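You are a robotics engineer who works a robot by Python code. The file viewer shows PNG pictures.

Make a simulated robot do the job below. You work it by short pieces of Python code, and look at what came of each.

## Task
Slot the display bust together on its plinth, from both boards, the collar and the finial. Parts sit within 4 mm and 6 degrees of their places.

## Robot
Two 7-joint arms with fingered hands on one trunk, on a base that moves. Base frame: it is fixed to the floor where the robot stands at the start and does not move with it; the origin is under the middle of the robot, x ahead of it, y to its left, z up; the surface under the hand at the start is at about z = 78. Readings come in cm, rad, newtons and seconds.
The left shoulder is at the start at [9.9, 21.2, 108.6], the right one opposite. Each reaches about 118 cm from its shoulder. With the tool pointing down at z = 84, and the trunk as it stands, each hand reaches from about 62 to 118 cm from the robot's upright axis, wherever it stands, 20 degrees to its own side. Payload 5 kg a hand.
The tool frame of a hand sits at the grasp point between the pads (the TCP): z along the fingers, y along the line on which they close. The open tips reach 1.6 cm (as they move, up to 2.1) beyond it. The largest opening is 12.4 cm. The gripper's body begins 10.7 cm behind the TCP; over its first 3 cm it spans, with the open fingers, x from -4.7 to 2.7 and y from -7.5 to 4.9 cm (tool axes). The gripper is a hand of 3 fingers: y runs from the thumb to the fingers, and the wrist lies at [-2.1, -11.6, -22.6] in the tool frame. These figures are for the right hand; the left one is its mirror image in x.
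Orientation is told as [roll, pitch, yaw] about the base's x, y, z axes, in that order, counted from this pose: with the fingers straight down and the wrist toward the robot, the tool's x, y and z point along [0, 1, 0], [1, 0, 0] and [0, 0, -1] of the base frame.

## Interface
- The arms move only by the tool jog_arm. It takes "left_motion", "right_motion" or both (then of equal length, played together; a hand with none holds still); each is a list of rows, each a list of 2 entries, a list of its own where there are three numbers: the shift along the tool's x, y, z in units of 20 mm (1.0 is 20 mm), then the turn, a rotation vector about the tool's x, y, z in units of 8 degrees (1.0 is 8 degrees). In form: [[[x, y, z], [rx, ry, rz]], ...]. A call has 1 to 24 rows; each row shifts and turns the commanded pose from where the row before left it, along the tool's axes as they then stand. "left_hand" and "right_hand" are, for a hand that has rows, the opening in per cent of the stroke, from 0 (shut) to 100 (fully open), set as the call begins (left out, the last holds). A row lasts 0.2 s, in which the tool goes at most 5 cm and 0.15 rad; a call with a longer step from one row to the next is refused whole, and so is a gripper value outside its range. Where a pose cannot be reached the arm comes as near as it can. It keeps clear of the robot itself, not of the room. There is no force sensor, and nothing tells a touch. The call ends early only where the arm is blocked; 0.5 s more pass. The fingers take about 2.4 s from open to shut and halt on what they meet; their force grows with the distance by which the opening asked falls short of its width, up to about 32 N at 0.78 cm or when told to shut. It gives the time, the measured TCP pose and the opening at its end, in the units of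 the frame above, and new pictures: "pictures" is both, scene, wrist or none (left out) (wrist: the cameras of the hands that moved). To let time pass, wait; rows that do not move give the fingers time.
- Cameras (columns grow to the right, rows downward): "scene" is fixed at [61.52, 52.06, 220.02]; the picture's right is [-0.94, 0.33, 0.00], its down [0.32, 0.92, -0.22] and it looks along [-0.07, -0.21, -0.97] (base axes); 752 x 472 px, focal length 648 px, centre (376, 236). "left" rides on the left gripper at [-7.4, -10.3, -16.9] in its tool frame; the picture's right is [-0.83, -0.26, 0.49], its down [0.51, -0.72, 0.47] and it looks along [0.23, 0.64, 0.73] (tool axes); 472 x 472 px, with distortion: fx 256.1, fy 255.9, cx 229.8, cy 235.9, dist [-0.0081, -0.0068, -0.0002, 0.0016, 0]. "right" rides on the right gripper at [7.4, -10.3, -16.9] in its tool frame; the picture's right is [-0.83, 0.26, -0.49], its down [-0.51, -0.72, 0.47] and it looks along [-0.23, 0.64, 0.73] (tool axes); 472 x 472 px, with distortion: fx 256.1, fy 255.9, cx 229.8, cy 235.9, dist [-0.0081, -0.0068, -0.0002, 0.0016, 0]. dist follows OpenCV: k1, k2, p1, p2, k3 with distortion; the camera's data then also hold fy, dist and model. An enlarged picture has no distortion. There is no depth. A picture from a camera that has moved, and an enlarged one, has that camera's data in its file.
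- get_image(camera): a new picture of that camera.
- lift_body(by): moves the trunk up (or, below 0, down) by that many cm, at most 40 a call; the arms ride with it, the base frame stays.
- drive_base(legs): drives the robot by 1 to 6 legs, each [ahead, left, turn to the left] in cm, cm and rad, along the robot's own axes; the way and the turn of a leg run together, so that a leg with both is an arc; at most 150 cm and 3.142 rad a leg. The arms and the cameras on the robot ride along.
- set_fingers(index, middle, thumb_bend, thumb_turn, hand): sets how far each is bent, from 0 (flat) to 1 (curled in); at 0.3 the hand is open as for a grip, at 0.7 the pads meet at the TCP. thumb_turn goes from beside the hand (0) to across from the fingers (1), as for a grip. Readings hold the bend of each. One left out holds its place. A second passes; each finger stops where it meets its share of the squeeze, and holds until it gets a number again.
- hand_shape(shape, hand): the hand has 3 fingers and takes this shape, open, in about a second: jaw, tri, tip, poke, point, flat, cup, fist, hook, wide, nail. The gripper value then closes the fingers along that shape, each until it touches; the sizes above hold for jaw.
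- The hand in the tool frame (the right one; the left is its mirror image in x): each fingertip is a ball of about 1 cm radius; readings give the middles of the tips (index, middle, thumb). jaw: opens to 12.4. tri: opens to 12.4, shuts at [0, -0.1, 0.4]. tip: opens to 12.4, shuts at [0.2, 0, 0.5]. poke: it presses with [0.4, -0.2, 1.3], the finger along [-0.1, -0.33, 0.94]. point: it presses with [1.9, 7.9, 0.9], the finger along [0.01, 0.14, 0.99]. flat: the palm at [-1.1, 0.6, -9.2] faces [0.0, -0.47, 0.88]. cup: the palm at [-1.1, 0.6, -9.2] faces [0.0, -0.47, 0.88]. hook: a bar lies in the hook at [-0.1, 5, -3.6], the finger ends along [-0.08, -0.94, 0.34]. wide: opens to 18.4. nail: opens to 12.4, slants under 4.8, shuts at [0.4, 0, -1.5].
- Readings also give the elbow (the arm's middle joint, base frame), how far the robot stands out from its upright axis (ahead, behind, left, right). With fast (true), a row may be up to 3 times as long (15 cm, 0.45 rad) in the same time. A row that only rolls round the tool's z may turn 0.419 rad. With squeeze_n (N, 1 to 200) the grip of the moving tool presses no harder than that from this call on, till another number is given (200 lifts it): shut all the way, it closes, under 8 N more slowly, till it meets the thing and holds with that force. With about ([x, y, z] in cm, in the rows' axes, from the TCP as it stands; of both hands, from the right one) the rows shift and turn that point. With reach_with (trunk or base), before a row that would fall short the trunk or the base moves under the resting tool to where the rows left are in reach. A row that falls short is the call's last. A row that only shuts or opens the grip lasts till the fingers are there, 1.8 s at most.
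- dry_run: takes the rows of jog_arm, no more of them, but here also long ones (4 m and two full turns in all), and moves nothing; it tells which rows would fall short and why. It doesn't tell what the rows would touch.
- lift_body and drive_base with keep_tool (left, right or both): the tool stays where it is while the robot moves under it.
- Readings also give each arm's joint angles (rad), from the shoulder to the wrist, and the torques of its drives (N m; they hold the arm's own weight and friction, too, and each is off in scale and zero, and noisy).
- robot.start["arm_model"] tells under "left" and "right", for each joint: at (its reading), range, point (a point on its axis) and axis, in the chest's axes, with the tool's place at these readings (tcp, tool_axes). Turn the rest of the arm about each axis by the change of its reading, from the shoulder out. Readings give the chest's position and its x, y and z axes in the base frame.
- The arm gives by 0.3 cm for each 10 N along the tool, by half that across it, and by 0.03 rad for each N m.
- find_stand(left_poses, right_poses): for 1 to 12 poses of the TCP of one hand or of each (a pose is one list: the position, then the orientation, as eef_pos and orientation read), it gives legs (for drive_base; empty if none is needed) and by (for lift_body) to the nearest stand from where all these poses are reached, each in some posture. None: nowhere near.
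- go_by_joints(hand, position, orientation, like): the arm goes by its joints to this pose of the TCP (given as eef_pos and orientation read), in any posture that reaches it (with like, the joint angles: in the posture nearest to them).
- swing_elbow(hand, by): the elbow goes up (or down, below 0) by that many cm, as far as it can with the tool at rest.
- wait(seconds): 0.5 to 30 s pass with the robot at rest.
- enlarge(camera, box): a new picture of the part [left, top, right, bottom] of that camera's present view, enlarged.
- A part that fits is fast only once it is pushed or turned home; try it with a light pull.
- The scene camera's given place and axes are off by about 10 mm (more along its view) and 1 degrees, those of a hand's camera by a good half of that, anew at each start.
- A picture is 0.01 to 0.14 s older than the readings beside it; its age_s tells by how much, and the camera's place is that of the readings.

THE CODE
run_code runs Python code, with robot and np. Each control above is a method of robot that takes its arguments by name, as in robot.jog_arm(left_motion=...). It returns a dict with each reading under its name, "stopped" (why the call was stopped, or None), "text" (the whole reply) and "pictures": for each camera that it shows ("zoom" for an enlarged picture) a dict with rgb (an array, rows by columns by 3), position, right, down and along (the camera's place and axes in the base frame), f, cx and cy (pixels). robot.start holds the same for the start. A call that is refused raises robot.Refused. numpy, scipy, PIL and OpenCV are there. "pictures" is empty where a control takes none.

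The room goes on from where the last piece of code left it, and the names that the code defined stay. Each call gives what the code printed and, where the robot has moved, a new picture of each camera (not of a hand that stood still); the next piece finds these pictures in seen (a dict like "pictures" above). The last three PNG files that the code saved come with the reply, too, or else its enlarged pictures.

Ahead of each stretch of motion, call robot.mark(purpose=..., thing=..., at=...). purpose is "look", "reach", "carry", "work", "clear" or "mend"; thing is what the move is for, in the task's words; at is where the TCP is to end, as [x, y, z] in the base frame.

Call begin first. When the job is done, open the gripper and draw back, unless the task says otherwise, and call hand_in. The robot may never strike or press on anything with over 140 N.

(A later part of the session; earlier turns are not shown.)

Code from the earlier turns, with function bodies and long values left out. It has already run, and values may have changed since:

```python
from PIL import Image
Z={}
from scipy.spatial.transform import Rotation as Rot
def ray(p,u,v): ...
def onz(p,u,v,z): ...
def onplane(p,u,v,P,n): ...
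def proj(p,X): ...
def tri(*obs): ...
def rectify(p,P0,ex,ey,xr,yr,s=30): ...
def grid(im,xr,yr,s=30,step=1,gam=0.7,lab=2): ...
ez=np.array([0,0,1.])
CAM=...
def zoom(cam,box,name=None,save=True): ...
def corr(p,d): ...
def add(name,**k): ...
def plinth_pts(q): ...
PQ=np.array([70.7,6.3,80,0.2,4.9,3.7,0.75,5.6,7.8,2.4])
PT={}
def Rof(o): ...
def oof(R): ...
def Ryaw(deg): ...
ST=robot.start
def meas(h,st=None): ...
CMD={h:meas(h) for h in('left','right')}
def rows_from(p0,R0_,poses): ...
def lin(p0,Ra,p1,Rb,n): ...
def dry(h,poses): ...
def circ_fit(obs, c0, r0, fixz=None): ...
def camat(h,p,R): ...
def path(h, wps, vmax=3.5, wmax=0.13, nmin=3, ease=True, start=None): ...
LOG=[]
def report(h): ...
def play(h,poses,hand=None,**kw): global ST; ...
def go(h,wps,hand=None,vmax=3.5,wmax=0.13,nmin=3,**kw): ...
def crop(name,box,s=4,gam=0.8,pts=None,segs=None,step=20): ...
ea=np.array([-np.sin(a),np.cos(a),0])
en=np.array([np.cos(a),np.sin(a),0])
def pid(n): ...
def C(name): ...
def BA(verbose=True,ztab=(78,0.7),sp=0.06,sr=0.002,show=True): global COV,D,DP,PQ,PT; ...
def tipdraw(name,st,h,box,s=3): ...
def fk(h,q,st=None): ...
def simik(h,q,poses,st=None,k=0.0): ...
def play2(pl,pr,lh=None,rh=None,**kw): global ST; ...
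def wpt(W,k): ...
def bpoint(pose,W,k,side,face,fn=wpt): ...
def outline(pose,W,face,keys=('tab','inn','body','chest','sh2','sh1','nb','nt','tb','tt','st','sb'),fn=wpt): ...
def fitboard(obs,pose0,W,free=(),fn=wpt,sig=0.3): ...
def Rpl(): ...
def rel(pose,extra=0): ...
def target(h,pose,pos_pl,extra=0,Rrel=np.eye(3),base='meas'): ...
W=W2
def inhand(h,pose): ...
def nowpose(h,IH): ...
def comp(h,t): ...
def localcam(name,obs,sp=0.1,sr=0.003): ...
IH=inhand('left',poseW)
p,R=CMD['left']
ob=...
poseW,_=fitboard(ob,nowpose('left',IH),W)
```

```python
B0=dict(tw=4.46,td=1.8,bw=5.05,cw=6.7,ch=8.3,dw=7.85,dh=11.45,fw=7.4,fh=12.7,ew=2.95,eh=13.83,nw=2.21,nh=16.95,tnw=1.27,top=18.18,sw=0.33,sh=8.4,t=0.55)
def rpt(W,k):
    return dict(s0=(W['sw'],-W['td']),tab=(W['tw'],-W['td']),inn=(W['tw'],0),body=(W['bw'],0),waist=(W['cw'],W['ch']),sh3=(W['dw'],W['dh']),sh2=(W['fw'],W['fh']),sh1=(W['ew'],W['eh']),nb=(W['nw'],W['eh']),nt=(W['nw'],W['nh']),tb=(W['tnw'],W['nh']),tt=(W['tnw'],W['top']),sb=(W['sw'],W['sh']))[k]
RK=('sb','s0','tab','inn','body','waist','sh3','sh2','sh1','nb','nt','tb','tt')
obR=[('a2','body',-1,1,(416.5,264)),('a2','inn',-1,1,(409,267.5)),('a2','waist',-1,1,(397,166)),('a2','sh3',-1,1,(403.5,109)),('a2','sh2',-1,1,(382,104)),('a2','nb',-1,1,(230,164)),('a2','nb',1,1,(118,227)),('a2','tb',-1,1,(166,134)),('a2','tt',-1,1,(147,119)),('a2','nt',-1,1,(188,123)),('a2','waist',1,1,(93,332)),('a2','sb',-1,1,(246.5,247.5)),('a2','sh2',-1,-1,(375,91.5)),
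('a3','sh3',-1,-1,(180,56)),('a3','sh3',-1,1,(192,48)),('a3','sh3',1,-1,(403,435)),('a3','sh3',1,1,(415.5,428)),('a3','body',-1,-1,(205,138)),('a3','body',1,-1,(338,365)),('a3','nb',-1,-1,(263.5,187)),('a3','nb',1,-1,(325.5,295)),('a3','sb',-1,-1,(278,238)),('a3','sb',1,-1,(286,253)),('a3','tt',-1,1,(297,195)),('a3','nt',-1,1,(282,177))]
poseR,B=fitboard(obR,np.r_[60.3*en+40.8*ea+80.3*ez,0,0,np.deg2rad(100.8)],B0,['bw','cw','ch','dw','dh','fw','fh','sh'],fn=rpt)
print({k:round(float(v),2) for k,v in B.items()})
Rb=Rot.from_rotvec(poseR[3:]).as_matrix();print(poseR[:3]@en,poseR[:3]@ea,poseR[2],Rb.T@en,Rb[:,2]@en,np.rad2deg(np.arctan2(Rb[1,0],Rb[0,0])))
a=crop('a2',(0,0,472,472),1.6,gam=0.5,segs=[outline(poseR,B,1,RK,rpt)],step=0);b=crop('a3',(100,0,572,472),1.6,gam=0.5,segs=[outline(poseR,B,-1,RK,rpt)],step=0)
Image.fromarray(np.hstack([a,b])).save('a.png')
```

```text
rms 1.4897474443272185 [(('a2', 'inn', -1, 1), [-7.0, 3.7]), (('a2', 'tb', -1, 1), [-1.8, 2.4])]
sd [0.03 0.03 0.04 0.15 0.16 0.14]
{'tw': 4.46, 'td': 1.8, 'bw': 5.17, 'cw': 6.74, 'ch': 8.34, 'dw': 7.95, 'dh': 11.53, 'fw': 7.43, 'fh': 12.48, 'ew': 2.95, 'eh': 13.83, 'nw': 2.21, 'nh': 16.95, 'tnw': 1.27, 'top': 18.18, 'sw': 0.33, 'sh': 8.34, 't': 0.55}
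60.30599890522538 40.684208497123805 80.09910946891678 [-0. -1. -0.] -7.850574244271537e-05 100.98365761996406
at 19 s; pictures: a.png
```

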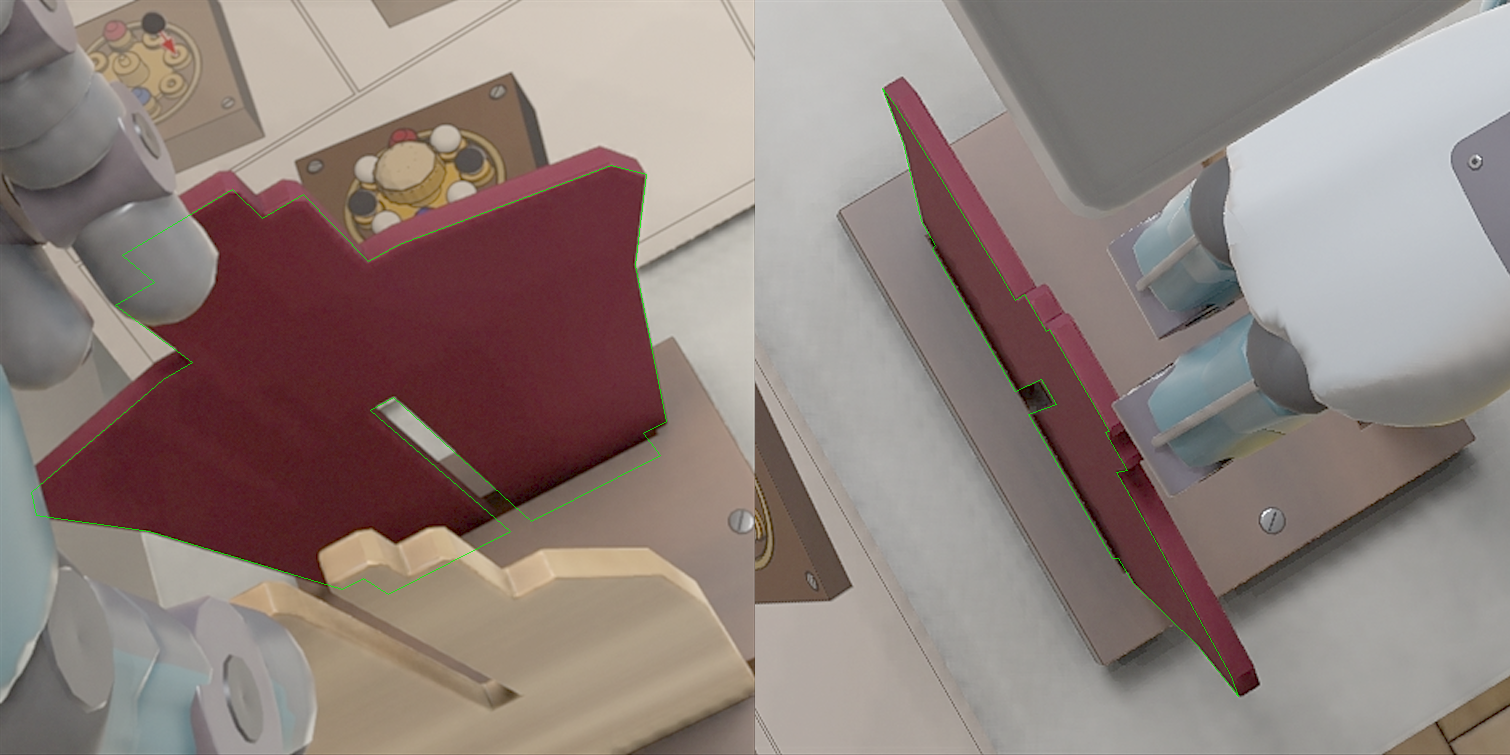

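```python
p,R=CMD['left']
robot.mark(purpose='clear',thing='wooden board',at=list(p+[0,0,6.5]))
play('left',[(p+[0,0,z],R) for z in (0.4,0.55,0.6,0.6,1.5,3.5,6.5)],hand=28)
Rr=Ryaw(11.0)
gR=bpoint(poseR,dict(B,dw=4.0,dh=11.2),'sh3',1,0,rpt);print(gR)
pre=gR+[0,0,7]
wps=[([66,11,105],Ryaw(-66)),([56,30,106],Ryaw(-22)),([51.5,50,105],Ryaw(8)),(pre+[0,0,3],Rr),(pre,Rr)]
ps=path('left',wps,vmax=4);print(len(ps))
r=robot.dry_run(left_motion=rows_from(*CMD['left'],ps));print(r['text'])
for (q,P),(pp,_) in list(zip(simik('left',ST['left_joint angles'],ps),ps))[::2]: print(pp,'elbow',P[3],'wrist',P[5],q)
```

```text
left at [ 70.28   6.69 101.98] rpy [ -3.72  -5.84 -81.3 ] | err [-0.05 -0.05  0.01] [ 0.05 -0.12  0.09] gap 4.27 t 20.7
[50.85 55.22 91.29]
18
every row is in reach
left fingertips at the last pose, as now bent (base frame): [[53.9, 54.9, 97.9], [53.6, 57.3, 97.9], [48.1, 54.7, 98.0]]
[ 69.35   7.71 102.66] elbow [ 40.37  54.48 124.77] wrist [ 69.84  21.41 124.09] [-0.41  2.31  1.21  1.83  2.34 -0.91 -0.58]
[ 65.98  11.3  104.84] elbow [ 34.92  56.99 128.34] wrist [ 63.2   22.9  127.31] [-0.21  2.23  1.09  1.98  2.16 -0.88 -0.25]
[ 62.75  17.18 105.33] elbow [ 28.27  61.12 127.71] wrist [ 57.24  27.6  127.87] [-0.05  2.1   0.97  2.11  2.   -0.89  0.04]
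[ 59.55  23.26 105.65] elbow [ 22.06  64.77 124.47] wrist [ 51.67  32.03 128.19] [ 0.1   1.94  0.89  2.22  1.84 -1.    0.3 ]
[ 56.41  29.39 105.94] elbow [ 17.    67.5  118.92] wrist [ 46.65  36.   128.48] [ 0.23  1.78  0.85  2.3   1.7  -1.18  0.51]
[ 54.52  36.59 105.67] elbow [ 13.48  68.96 111.55] wrist [ 43.63  41.11 128.22] [ 0.31  1.6   0.84  2.31  1.6  -1.39  0.58]
[ 52.85  43.98 105.3 ] elbow [ 11.18  69.03 104.63] wrist [ 41.3   46.33 127.85] [ 0.35  1.44  0.89  2.29  1.49 -1.58  0.6 ]
[ 51.38  51.09 104.12] elbow [ 9.36 68.26 98.97] wrist [ 39.6   51.49 126.67] [ 0.35  1.32  0.95  2.25  1.38 -1.71  0.58]
[50.86 55.1  99.74] elbow [ 7.27 66.85 93.83] wrist [ 39.08  55.   122.29] [ 0.31  1.2   0.96  2.24  1.28 -1.71  0.49]
at 21 s; pictures: scene, left
```

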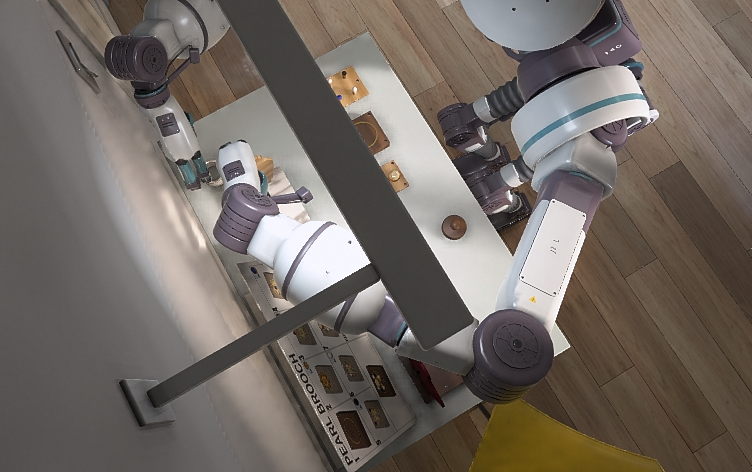

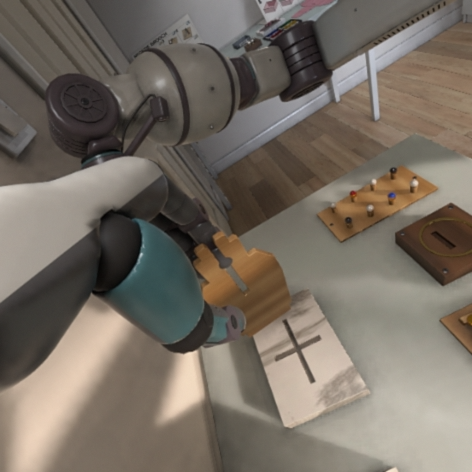

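```python
print(ST['left_fingertips'],ST['left_bend'],ST['left_finger_gap'])
Z['r3']=robot.get_image(camera='right')['pictures']['right'];CAM['r3']='right'
Image.fromarray(Z['r3']['rgb']).save('r3.png')
zoom('right',[80,0,300,220],'k2');
zoom('left',[175,215,315,355],'k3');
```

```text
[[-0.8, 3.2, 0.54], [1.53, 3.51, 0.47], [0.01, -2.78, 0.36]] [0.55, 0.54, 0.59, 1.0] 4.27
at 21 s; pictures: r3.png, k2.png, k3.png
```

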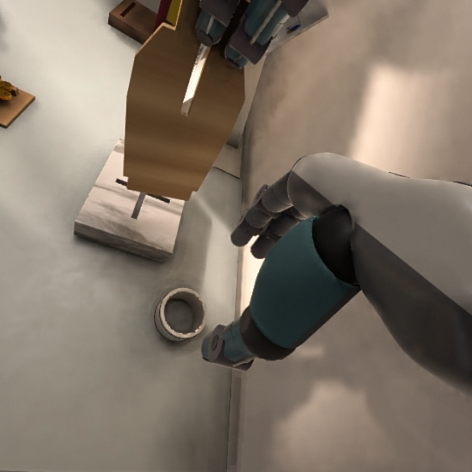

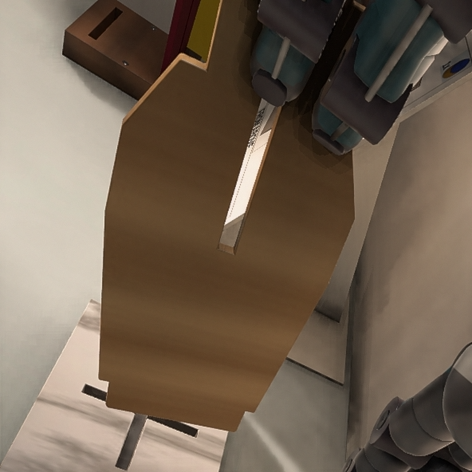

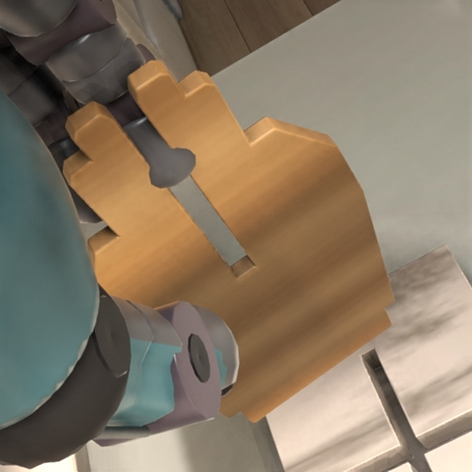

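```python
zoom('right',[65,130,205,270],'k4');zoom('left',[240,280,390,430],'k5');
ob=[('k2','body',-1,-1,(99,378)),('k2','inn',-1,-1,(108,381)),('k2','tab',-1,-1,(106,406)),('k2','tab',1,-1,(235,433)),('k2','inn',1,-1,(244,412)),('k2','body',1,-1,(255,412)),('k2','sh2',-1,-1,(122,125)),('k2','sh1',-1,-1,(179,58)),('k2','nb',-1,-1,(204,68)),('k2','sb',-1,-1,(217,251)),('k2','sb',1,-1,(236,256)),('k2','sh2',1,-1,(355,218)),('k2','chest',-1,-1,(105,215)),
('k3','body',-1,1,(394,303)),('k3','inn',-1,1,(384,310)),('k3','tab',-1,1,(392,325)),('k3','tab',1,1,(255,423)),('k3','sb',1,1,(238,279)),('k3','sb',-1,1,(256,265)),('k3','nb',-1,1,(252,144)),('k3','sh1',-1,1,(274,129)),('k3','sh2',-1,1,(336,147))]
poseW,_=fitboard(ob,np.r_[70,3,86,0,0,PQ[3]],W);rel(poseW)
p,R=meas('left');Rb=Rot.from_rotvec(poseW[3:]).as_matrix()
print('board frame: tips',[Rb.T@(p+R@np.array(t)-poseW[:3]) for t in ST['left_fingertips']])
P=plinth_pts(PQ)
a=crop('k4',(0,0,472,472),1.6,pts=list(P.values()),step=0);b=crop('k5',(0,0,472,472),1.6,pts=list(P.values()),step=0)
Image.fromarray(np.hstack([a,b])).save('a.png')
a=crop('k3',(0,0,472,472),1.6,segs=[outline(poseW,W,1)],step=0);b=crop('k2',(0,0,472,472),1.6,segs=[outline(poseW,W,-1)],step=0)
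Image.fromarray(np.hstack([a,b])).save('b.png')
```

```text
rms 2.352738628696783 [(('k2', 'inn', -1, -1), [2.9, 0.7]), (('k2', 'sh1', -1, -1), [5.0, 3.2]), (('k2', 'nb', -1, -1), [4.0, 4.6]), (('k2', 'sb', -1, -1), [2.7, -2.0]), (('k2', 'sh2', 1, -1), [3.4, 1.7]), (('k3', 'body', -1, 1), [3.5, -1.9]), (('k3', 'inn', -1, 1), [2.9, -1.6]), (('k3', 'tab', -1, 1), [3.1, 0.1]), (('k3', 'nb', -1, 1), [3.5, -0.8]), (('k3', 'sh1', -1, 1), [4.0, -1.1]), (('k3', 'sh2', -1, 1), [4.3, -3.2])]
sd [0.02 0.02 0.02 0.19 0.16 0.39]
in plinth frame: pos [ 1.34 -2.89  5.79] rot deg [-4.05 -4.92 10.36]
board frame: tips [array([-0.24, -0.9 , 15.19]), array([ 1.95, -1.69, 14.91]), array([ 1.8 ,  4.78, 14.99])]
at 21 s; pictures: k5.png, a.png, b.png
```

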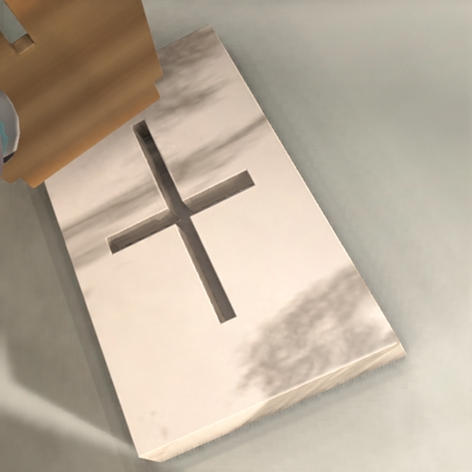

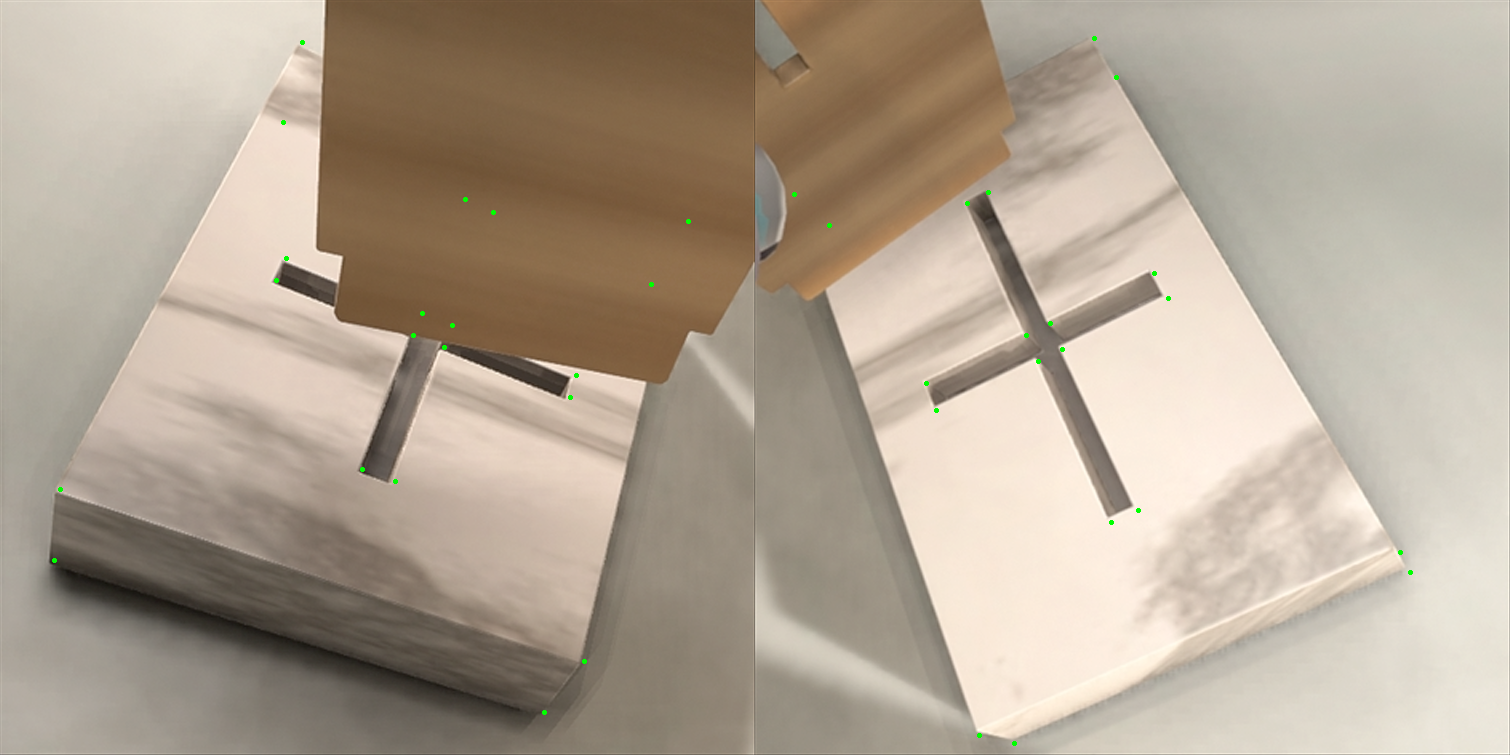

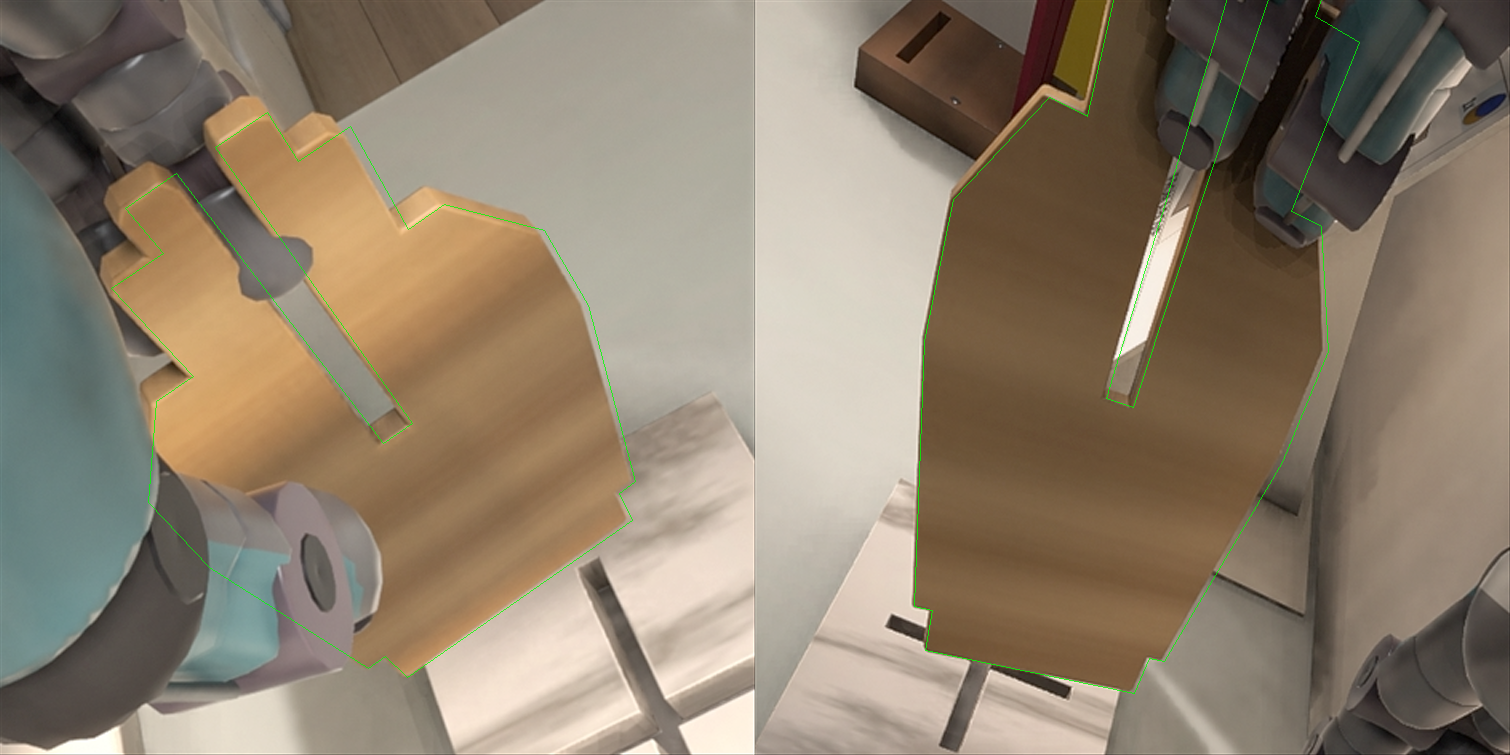

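```python
localcam('k4',dict(Pnp=(186,30),Pnm=(35,308),Bnm=(31,353),Pfm=(361,414),Snp=(176,163),Snm=(170,177),Sfp=(357,235),Sfm=(353,249),Lmn=(224,295),Lmf=(243,302)))
localcam('k5',dict(Pnm=(210,26),Pnp=(400,342),Bnp=(406,355),Pfp=(138,458),Snm=(247,169),Snp=(255,184),Sfm=(105,238),Sfp=(112,254),Lpf=(220,324),Lpn=(236,317),Lmn=(145,119),Lmf=(132,125)))
poseW,_=fitboard(ob,poseW,W);rel(poseW)
p,R=meas('left');Rb=Rot.from_rotvec(poseW[3:]).as_matrix()
print('board frame: tips',[Rb.T@(p+R@np.array(t)-poseW[:3]) for t in ST['left_fingertips']])
t=comp('left',target('left',poseW,[0,0,W['td']+0.6]));print(t[0],np.rad2deg(oof(t[1])))
print(dry('left',[t,(t[0]-[0,0,6],t[1])]))
zoom('left',[190,225,270,305],'k6');zoom('right',[175,0,255,80],'k7');
```

```text
k4 [ 0.13  0.01 -0.1 ] [0.05 0.03 0.16] res 1.2418859232213322
k5 [ 0.02  0.03 -0.14] [ 0.02  0.05 -0.03] res 2.4871259217148918
rms 1.528806224160506 [(('k2', 'sh1', -1, -1), [2.5, 3.9]), (('k2', 'nb', -1, -1), [1.3, 5.0])]
sd [0.02 0.02 0.02 0.16 0.12 0.36]
in plinth frame: pos [ 1.38 -2.8   5.86] rot deg [-4.11 -4.92 10.34]
board frame: tips [array([-0.3 , -0.99, 15.13]), array([ 1.9 , -1.78, 14.84]), array([ 1.74,  4.68, 14.93])]
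[70.43  8.42 98.66] [ -9.24  -2.39 -91.33]
every row is in reach
left fingertips at the last pose, as now bent (base frame): [[69.5, 5.9, 92.5], [71.9, 5.6, 92.1], [70.5, 11.2, 92.2]]
at 21 s; pictures: scene, k6.png, k7.png
```

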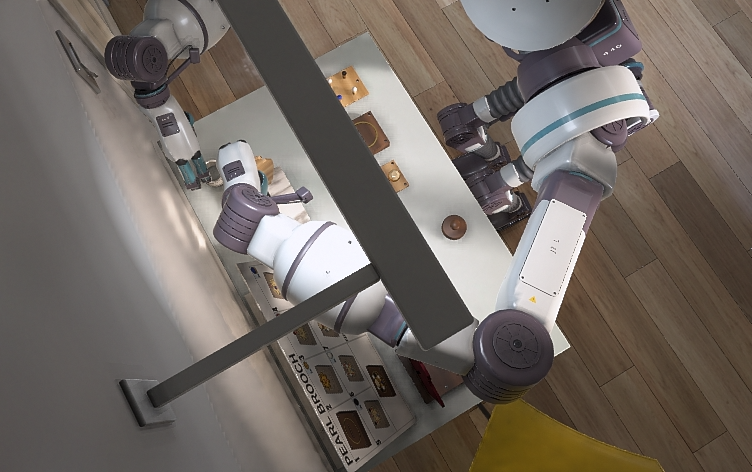

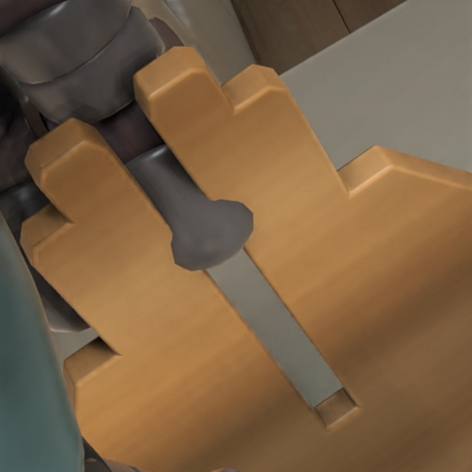

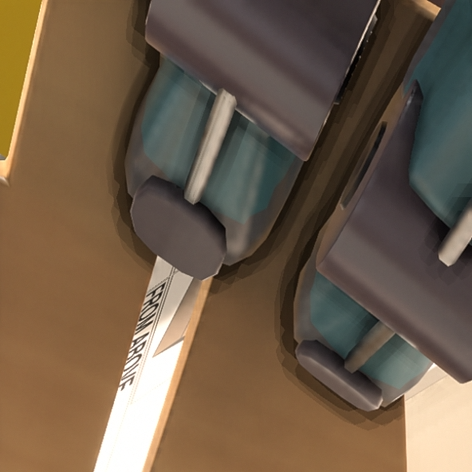

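```python
IH=inhand('left',poseW)
t=comp('left',target('left',poseW,[0,0,W['td']+0.5]))
robot.mark(purpose='mend',thing='wooden board',at=list(t[0]))
go('left',[(t[0]+[0,0,1.2],t[1]),t],vmax=1.0,wmax=0.045)
rel(nowpose('left',IH));print(ST['left_fingertips'])
zoom('right',[108,160,188,240],'m1');
zoom('right',[100,10,280,190],'m2');
zoom('left',[180,215,330,365],'m3');
```

```text
left at [70.46  8.57 98.62] rpy [ -9.34  -2.41 -91.27] | err [0.03 0.15 0.06] [-0.01  0.1   0.06] gap 3.59 t 23.5
in plinth frame: pos [0.05 0.18 2.35] rot deg [-0.    0.23 -0.02]
[[-0.8, 2.8, 0.49], [1.55, 2.9, 0.51], [0.01, -2.78, 0.36]]
at 23 s; pictures: scene, left, m1.png, m2.png, m3.png
```

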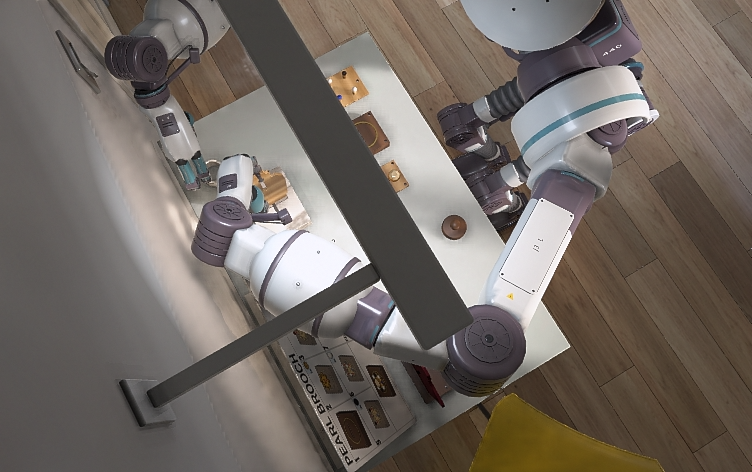

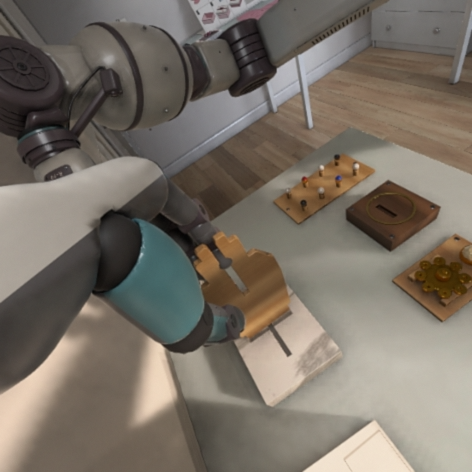

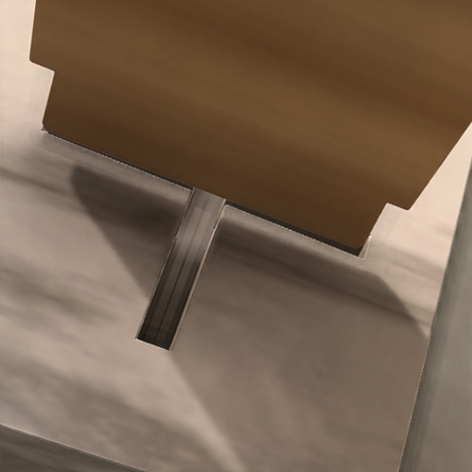

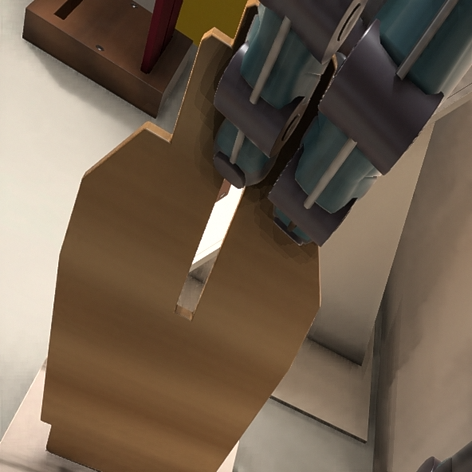

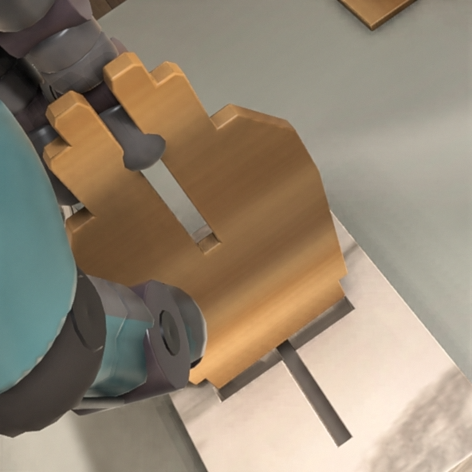

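```python
zoom('left',[230,285,310,365],'m4');
Image.fromarray(np.vstack([np.hstack([crop('m1',(20,45,140,165),5,step=10),crop('m1',(310,170,430,290),5,step=10)]),np.hstack([crop('m4',(40,250,160,370),5,step=10),crop('m4',(290,70,410,190),5,step=10)])])).save('a.png')
```

```text
at 23 s; pictures: m4.png, a.png
```

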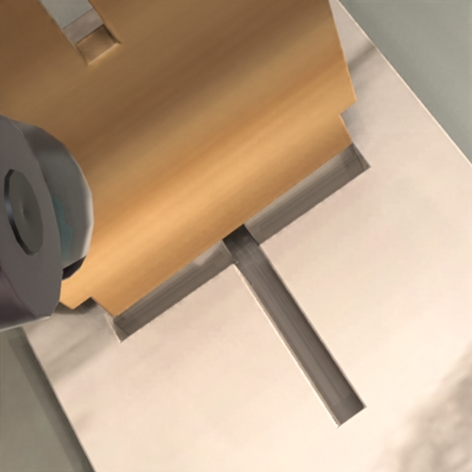

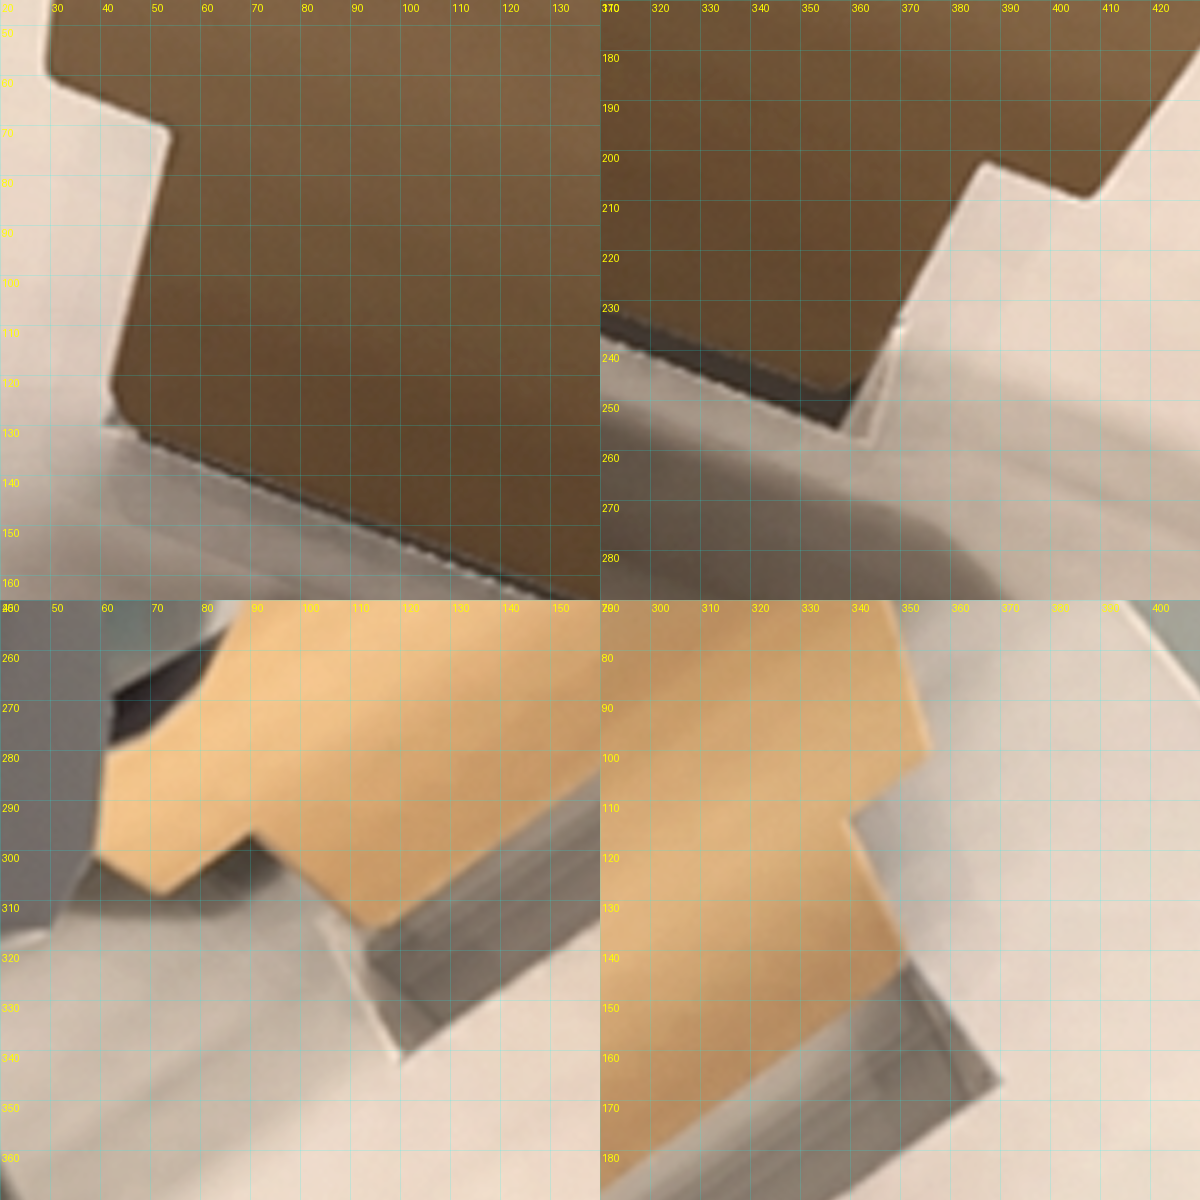

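```python
localcam('m1',dict(Snm=(40,130.5),Sfm=(364,259),Sfp=(371,234),Lmn=(135,338),Lmf=(173,351)))
localcam('m4',dict(Snp=(371,166.5),Sfp=(120,343),Lpf=(338,427),Lpn=(368,406),Cfp=(233,263),Cnp=(260,244)))
ob=[('m1','body',-1,-1,(28.5,60.5)),('m1','inn',-1,-1,(54.5,70.5)),('m1','tab',-1,-1,(40.5,127.5)),('m1','tab',1,-1,(360,249.5)),('m1','inn',1,-1,(386.5,201.5)),('m1','body',1,-1,(408.5,211)),
('m4','body',-1,1,(356.5,101)),('m4','inn',-1,1,(339,113)),('m4','tab',-1,1,(352.5,143)),('m4','tab',1,1,(114,317.5)),('m4','inn',1,1,(90,296)),('m4','body',1,1,(72,309.5)),('m4','sb',1,1,(88,66)),('m4','sb',-1,1,(123,42)),
('m2','sh2',-1,-1,(83,180)),('m2','sh1',-1,-1,(143,130)),('m2','nt',-1,-1,(200,37)),('m2','sh2',1,-1,(319,305)),('m2','sb',-1,-1,(173,316)),('m2','sb',1,-1,(191,322)),
('m3','nb',-1,1,(218,131)),('m3','sh1',-1,1,(238,117)),('m3','nb',1,1,(94,217)),('m3','sh2',-1,1,(295,130))]
poseW,_=fitboard(ob,nowpose('left',IH),W);rel(poseW)
for sd_ in(-1,1): print([Rpl().T@(bpoint(poseW,W,'tab',sd_,f)-PQ[:3]) for f in(-1,1)])
```

```text
m1 [ 0.04 -0.   -0.01] [-0.02  0.09  0.13] res 0.6766388359683333
m4 [-0.03 -0.03  0.01] [0.11 0.02 0.11] res 0.9416632317153244
rms 1.2844467894241212 [(('m4', 'sb', -1, 1), [-3.5, 0.4]), (('m2', 'sb', -1, -1), [0.9, -4.3])]
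sd [0.01 0.01 0.01 0.1  0.07 0.15]
in plinth frame: pos [-0.08 -0.33  2.23] rot deg [-0.75  0.03  1.24]
[array([-3.54, -0.7 ,  0.44]), array([-3.55, -0.15,  0.43])]
[array([ 3.38, -0.55,  0.44]), array([ 3.37, -0.  ,  0.43])]
at 23 s; pictures: none, as the robot has not moved
```

```python
IH=inhand('left',poseW)
t=comp('left',target('left',poseW,[0,0.02,W['td']+0.1]))
robot.mark(purpose='mend',thing='wooden board',at=list(t[0]))
play('left',lin(*CMD['left'],*t,2))
rel(nowpose('left',IH));print(ST['left_fingertips'])
zoom('right',[108,160,188,240],'n1');zoom('left',[230,285,310,365],'n4');
Image.fromarray(np.vstack([np.hstack([crop('n1',(20,45,140,165),5,step=10),crop('n1',(310,180,430,300),5,step=10)]),np.hstack([crop('n4',(40,250,160,370),5,step=10),crop('n4',(290,70,410,190),5,step=10)])])).save('a.png')
```

```text
left at [70.49  8.64 98.33] rpy [ -9.45  -1.83 -92.76] | err [-0.04  0.08  0.07] [-0.17  0.08 -0.19] gap 3.62 t 24.4
in plinth frame: pos [-0.1  -0.07  1.92] rot deg [-0.16  0.02 -0.25]
[[-0.91, 2.67, 0.41], [1.54, 2.86, 0.38], [0.01, -2.78, 0.36]]
at 25 s; pictures: scene, n1.png, n4.png, a.png
```

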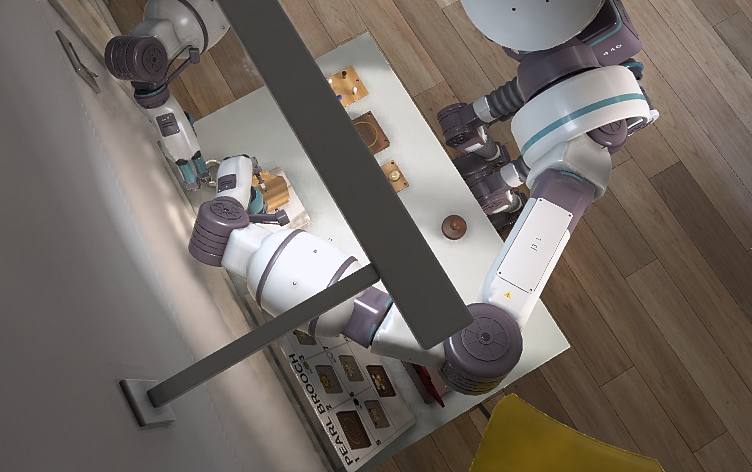

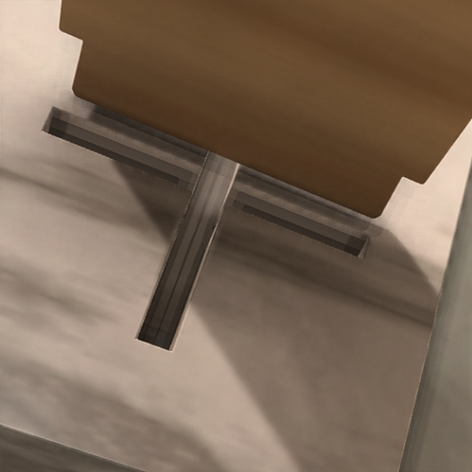

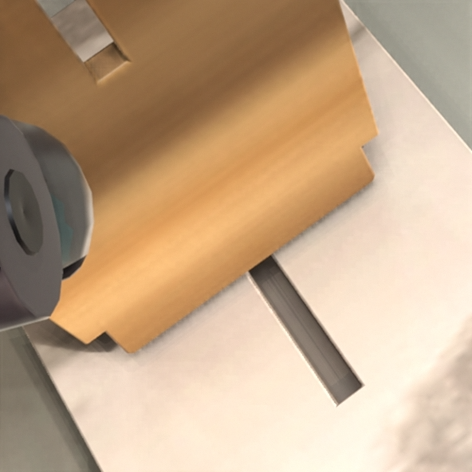

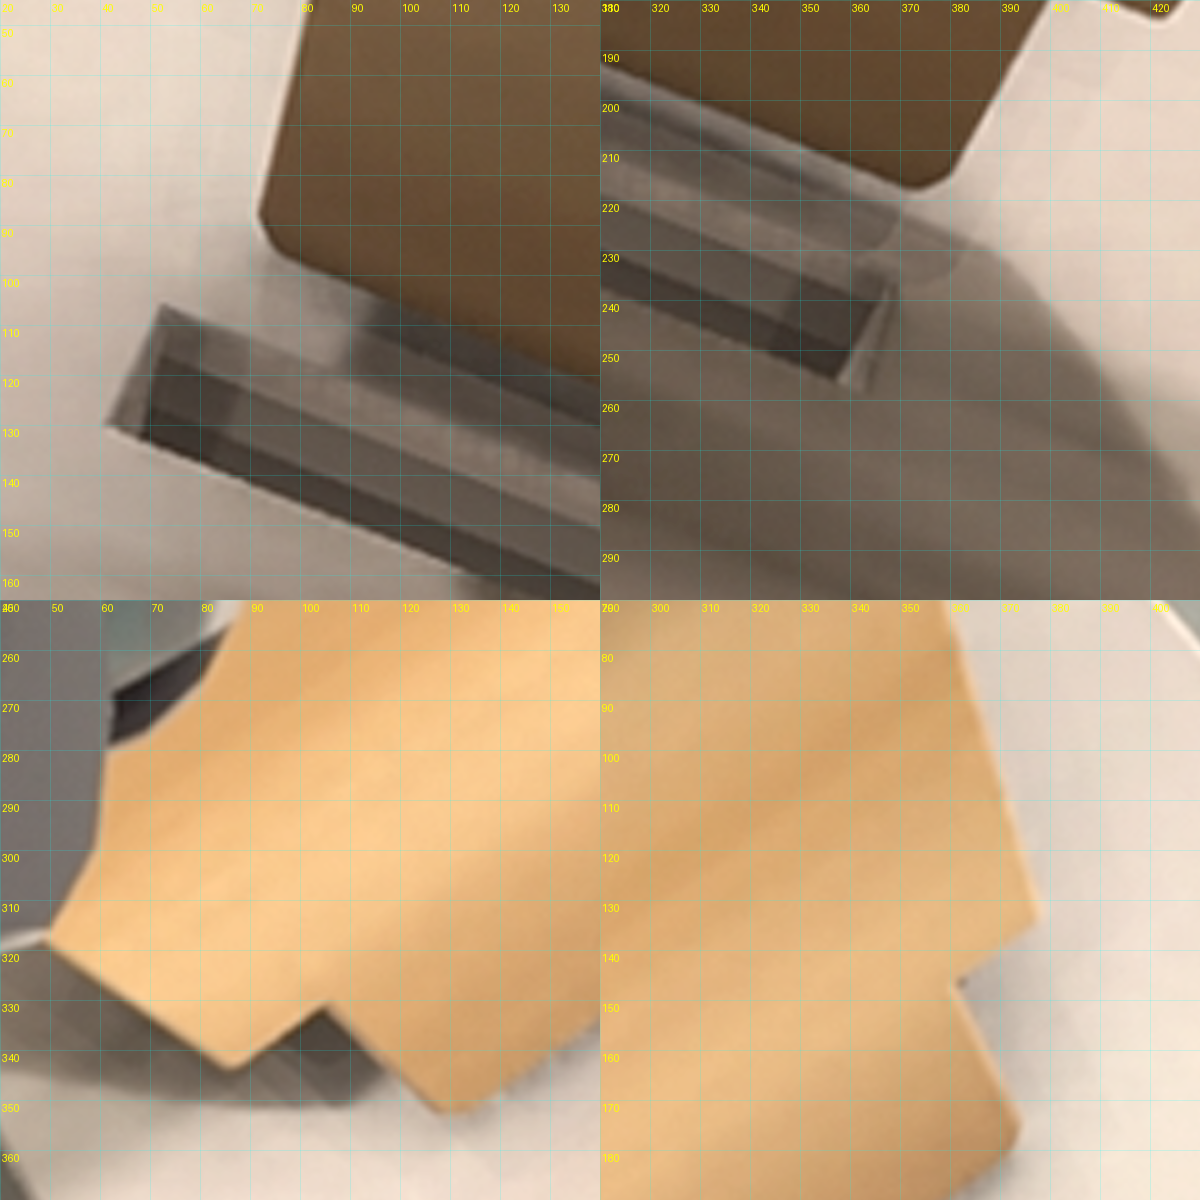

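```python
def wait(s):
    global ST
    ST=robot.wait(seconds=s);LOG.append(ST)
wait(1.5);print(ST['left_fingertips'],ST['left_bend'],ST['left_finger_gap']);report('left')
zoom('right',[108,160,188,240],'o1');zoom('left',[230,285,310,365],'o4');zoom('right',[100,10,280,190],'o2');
```

```text
[[-0.82, 2.77, 0.5], [1.5, 2.93, 0.5], [0.01, -2.78, 0.36]] [0.58, 0.58, 0.59, 1.0] 3.56
left at [70.48  8.64 98.33] rpy [ -9.45  -1.83 -92.76] | err [-0.05  0.08  0.07] [-0.17  0.08 -0.19] gap 3.56 t 26.1
at 26 s; pictures: scene, o1.png, o4.png, o2.png
```

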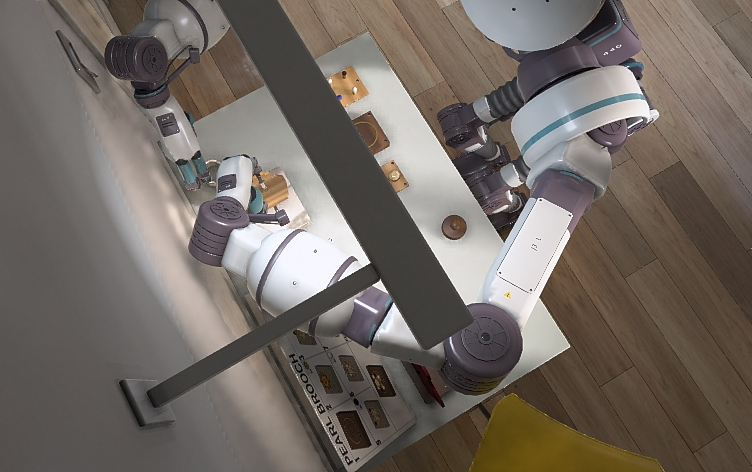

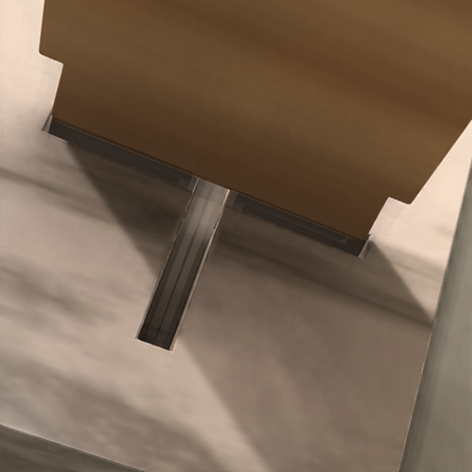

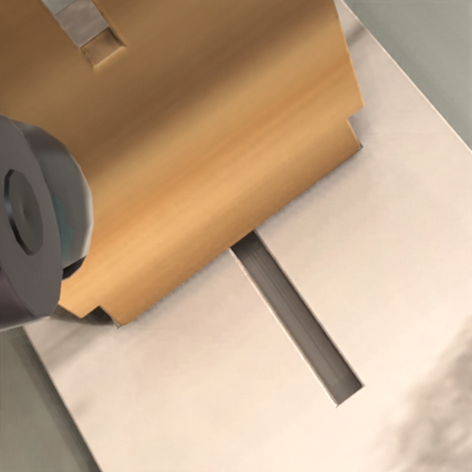

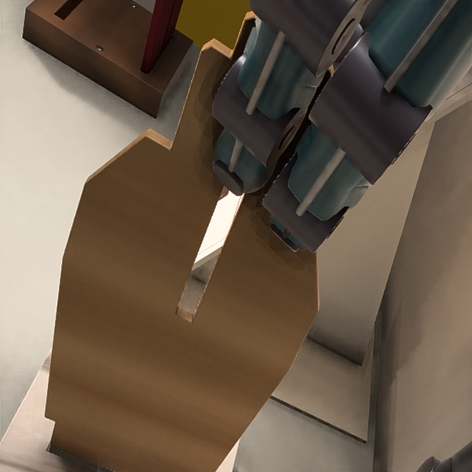

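```python
def tabpos(p):
    # lowest point of the wooden tab's edge in a column of the right zoom
    im=p['rgb'].astype(float);sat=(im[...,0]-im[...,2])/(im[...,0]+1)
    out=[]
    for u in (110,300):
        col=sat[:,u-2:u+3].mean(1);v=np.where(col[:300]>0.42)[0];out.append(int(v.max()))
    return out
print(tabpos(Z['m1']),tabpos(Z['n1']),tabpos(Z['o1']),tabpos(Z['h1']),tabpos(Z['g1']))
for i in range(6):
    p=zoom('right',[108,160,188,240]);r=robot.enlarge(camera='right',box=[108,160,188,240])
    wait(0.5);print(ST['time_s'],tabpos(p),tabpos(r['pictures']['zoom']),ST['left_fingertips'])
zoom('right',[108,160,188,240],'o1');zoom('left',[230,285,310,365],'o4');print(tabpos(Z['o1']))
```

```text
[154, 227] [110, 188] [141, 216] [153, 233] [156, 230]
26.6 [142, 216] [142, 216] [[-0.82, 2.77, 0.5], [1.5, 2.93, 0.5], [0.01, -2.78, 0.36]]
27.1 [141, 215] [141, 215] [[-0.82, 2.77, 0.5], [1.5, 2.93, 0.5], [0.01, -2.78, 0.36]]
27.6 [141, 215] [141, 215] [[-0.82, 2.77, 0.5], [1.65, 2.9, 0.45], [0.01, -2.78, 0.36]]
28.1 [140, 214] [140, 214] [[-0.82, 2.77, 0.5], [1.65, 2.9, 0.45], [0.01, -2.78, 0.36]]
28.6 [140, 214] [139, 214] [[-0.82, 2.77, 0.5], [1.65, 2.9, 0.45], [0.01, -2.78, 0.36]]
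29.1 [139, 214] [139, 214] [[-0.92, 2.77, 0.5], [1.47, 2.88, 0.47], [0.01, -2.78, 0.36]]
[137, 212]
at 29 s; pictures: scene, o1.png, o4.png
```

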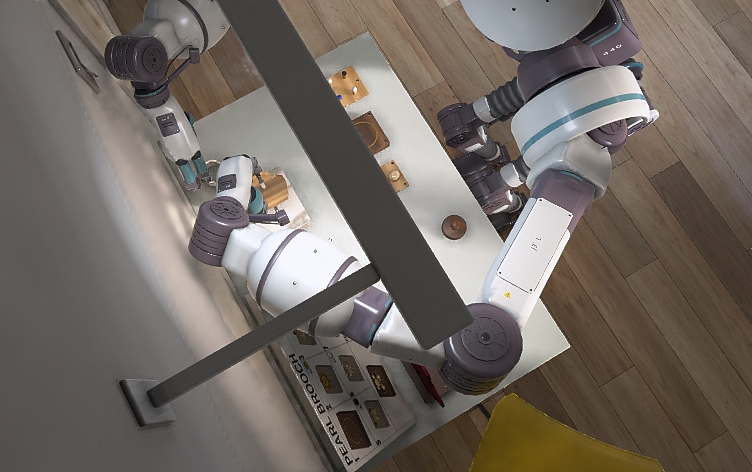

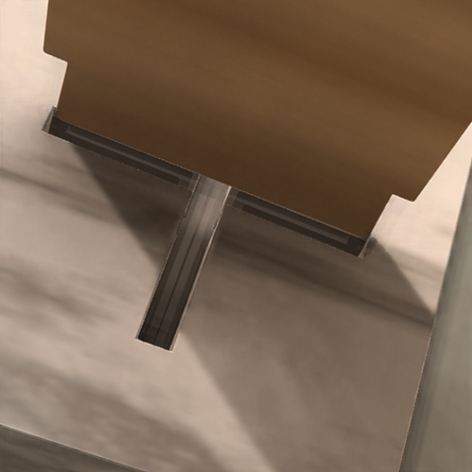

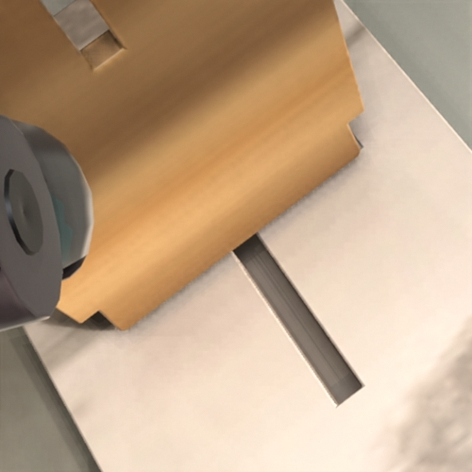

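```python
localcam('o1',dict(Snp=(52,105.5),Snm=(40,130.5),Sfm=(364,259),Lmn=(135,338),Lmf=(173,351)))
localcam('o4',dict(Snp=(363.5,147),Lpf=(337,407),Lpn=(366,386)))
ob=[('o1','body',-1,-1,(42,52)),('o1','inn',-1,-1,(67,62)),('o1','tab',-1,-1,(55,118)),('o1','tab',1,-1,(367,241)),('o1','inn',1,-1,(393,194)),('o1','body',1,-1,(415,203)),
('o4','body',-1,1,(364,110)),('o4','inn',-1,1,(347,122)),('o4','tab',-1,1,(361,153)),('o4','tab',1,1,(123,331)),('o4','inn',1,1,(99,310)),('o4','body',1,1,(81,324)),('o4','sb',1,1,(92,72)),('o4','sb',-1,1,(127,49))]
poseW,_=fitboard(ob,nowpose('left',IH),W);rel(poseW)
tabc=np.mean([Rpl().T@(bpoint(poseW,W,'tab',s_,0)-PQ[:3]) for s_ in(-1,1)],0);print(tabc)
assert np.abs(tabc[:2]).max()<0.6
IH=inhand('left',poseW)
p,R=CMD['left'];d=Rpl()@np.array([-tabc[0],-tabc[1],0])
robot.mark(purpose='mend',thing='wooden board',at=list(p+d-[0,0,0.6]))
play('left',[(p+d*0.7,R),(p+d,R),(p+d-[0,0,0.25],R),(p+d-[0,0,0.55],R)])
rel(nowpose('left',IH));print(ST['left_fingertips'],ST['left_joint torques'])
zoom('right',[108,160,188,240],'t1');zoom('left',[230,285,310,365],'t4');
```

```text
o1 [ 0.04 -0.02  0.  ] [0.02 0.11 0.1 ] res 0.7373019185570229
o4 [-0.05 -0.05  0.  ] [ 0.13 -0.02  0.09] res 0.7793750837730613
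rms 0.932367453000315 []
sd [0.01 0.01 0.02 0.17 0.15 0.16]
in plinth frame: pos [0.03 0.25 1.96] rot deg [ 0.68 -0.06  0.7 ]
[0.03 0.27 0.16]
left at [70.51  8.28 98.21] rpy [ -9.34  -2.41 -92.88] | err [-0.04 -0.01  0.5 ] [-0.75 -0.   -0.3 ] gap 3.58 t 30.3
in plinth frame: pos [-0.02 -0.27  1.86] rot deg [ 0.09 -0.03  0.59]
[[-0.92, 2.77, 0.5], [1.5, 2.81, 0.55], [0.01, -2.78, 0.36]] [25.68, 1.65, 14.05, -4.73, -0.1, 0.44, 0.1]
at 30 s; pictures: scene, left, t1.png, t4.png
```

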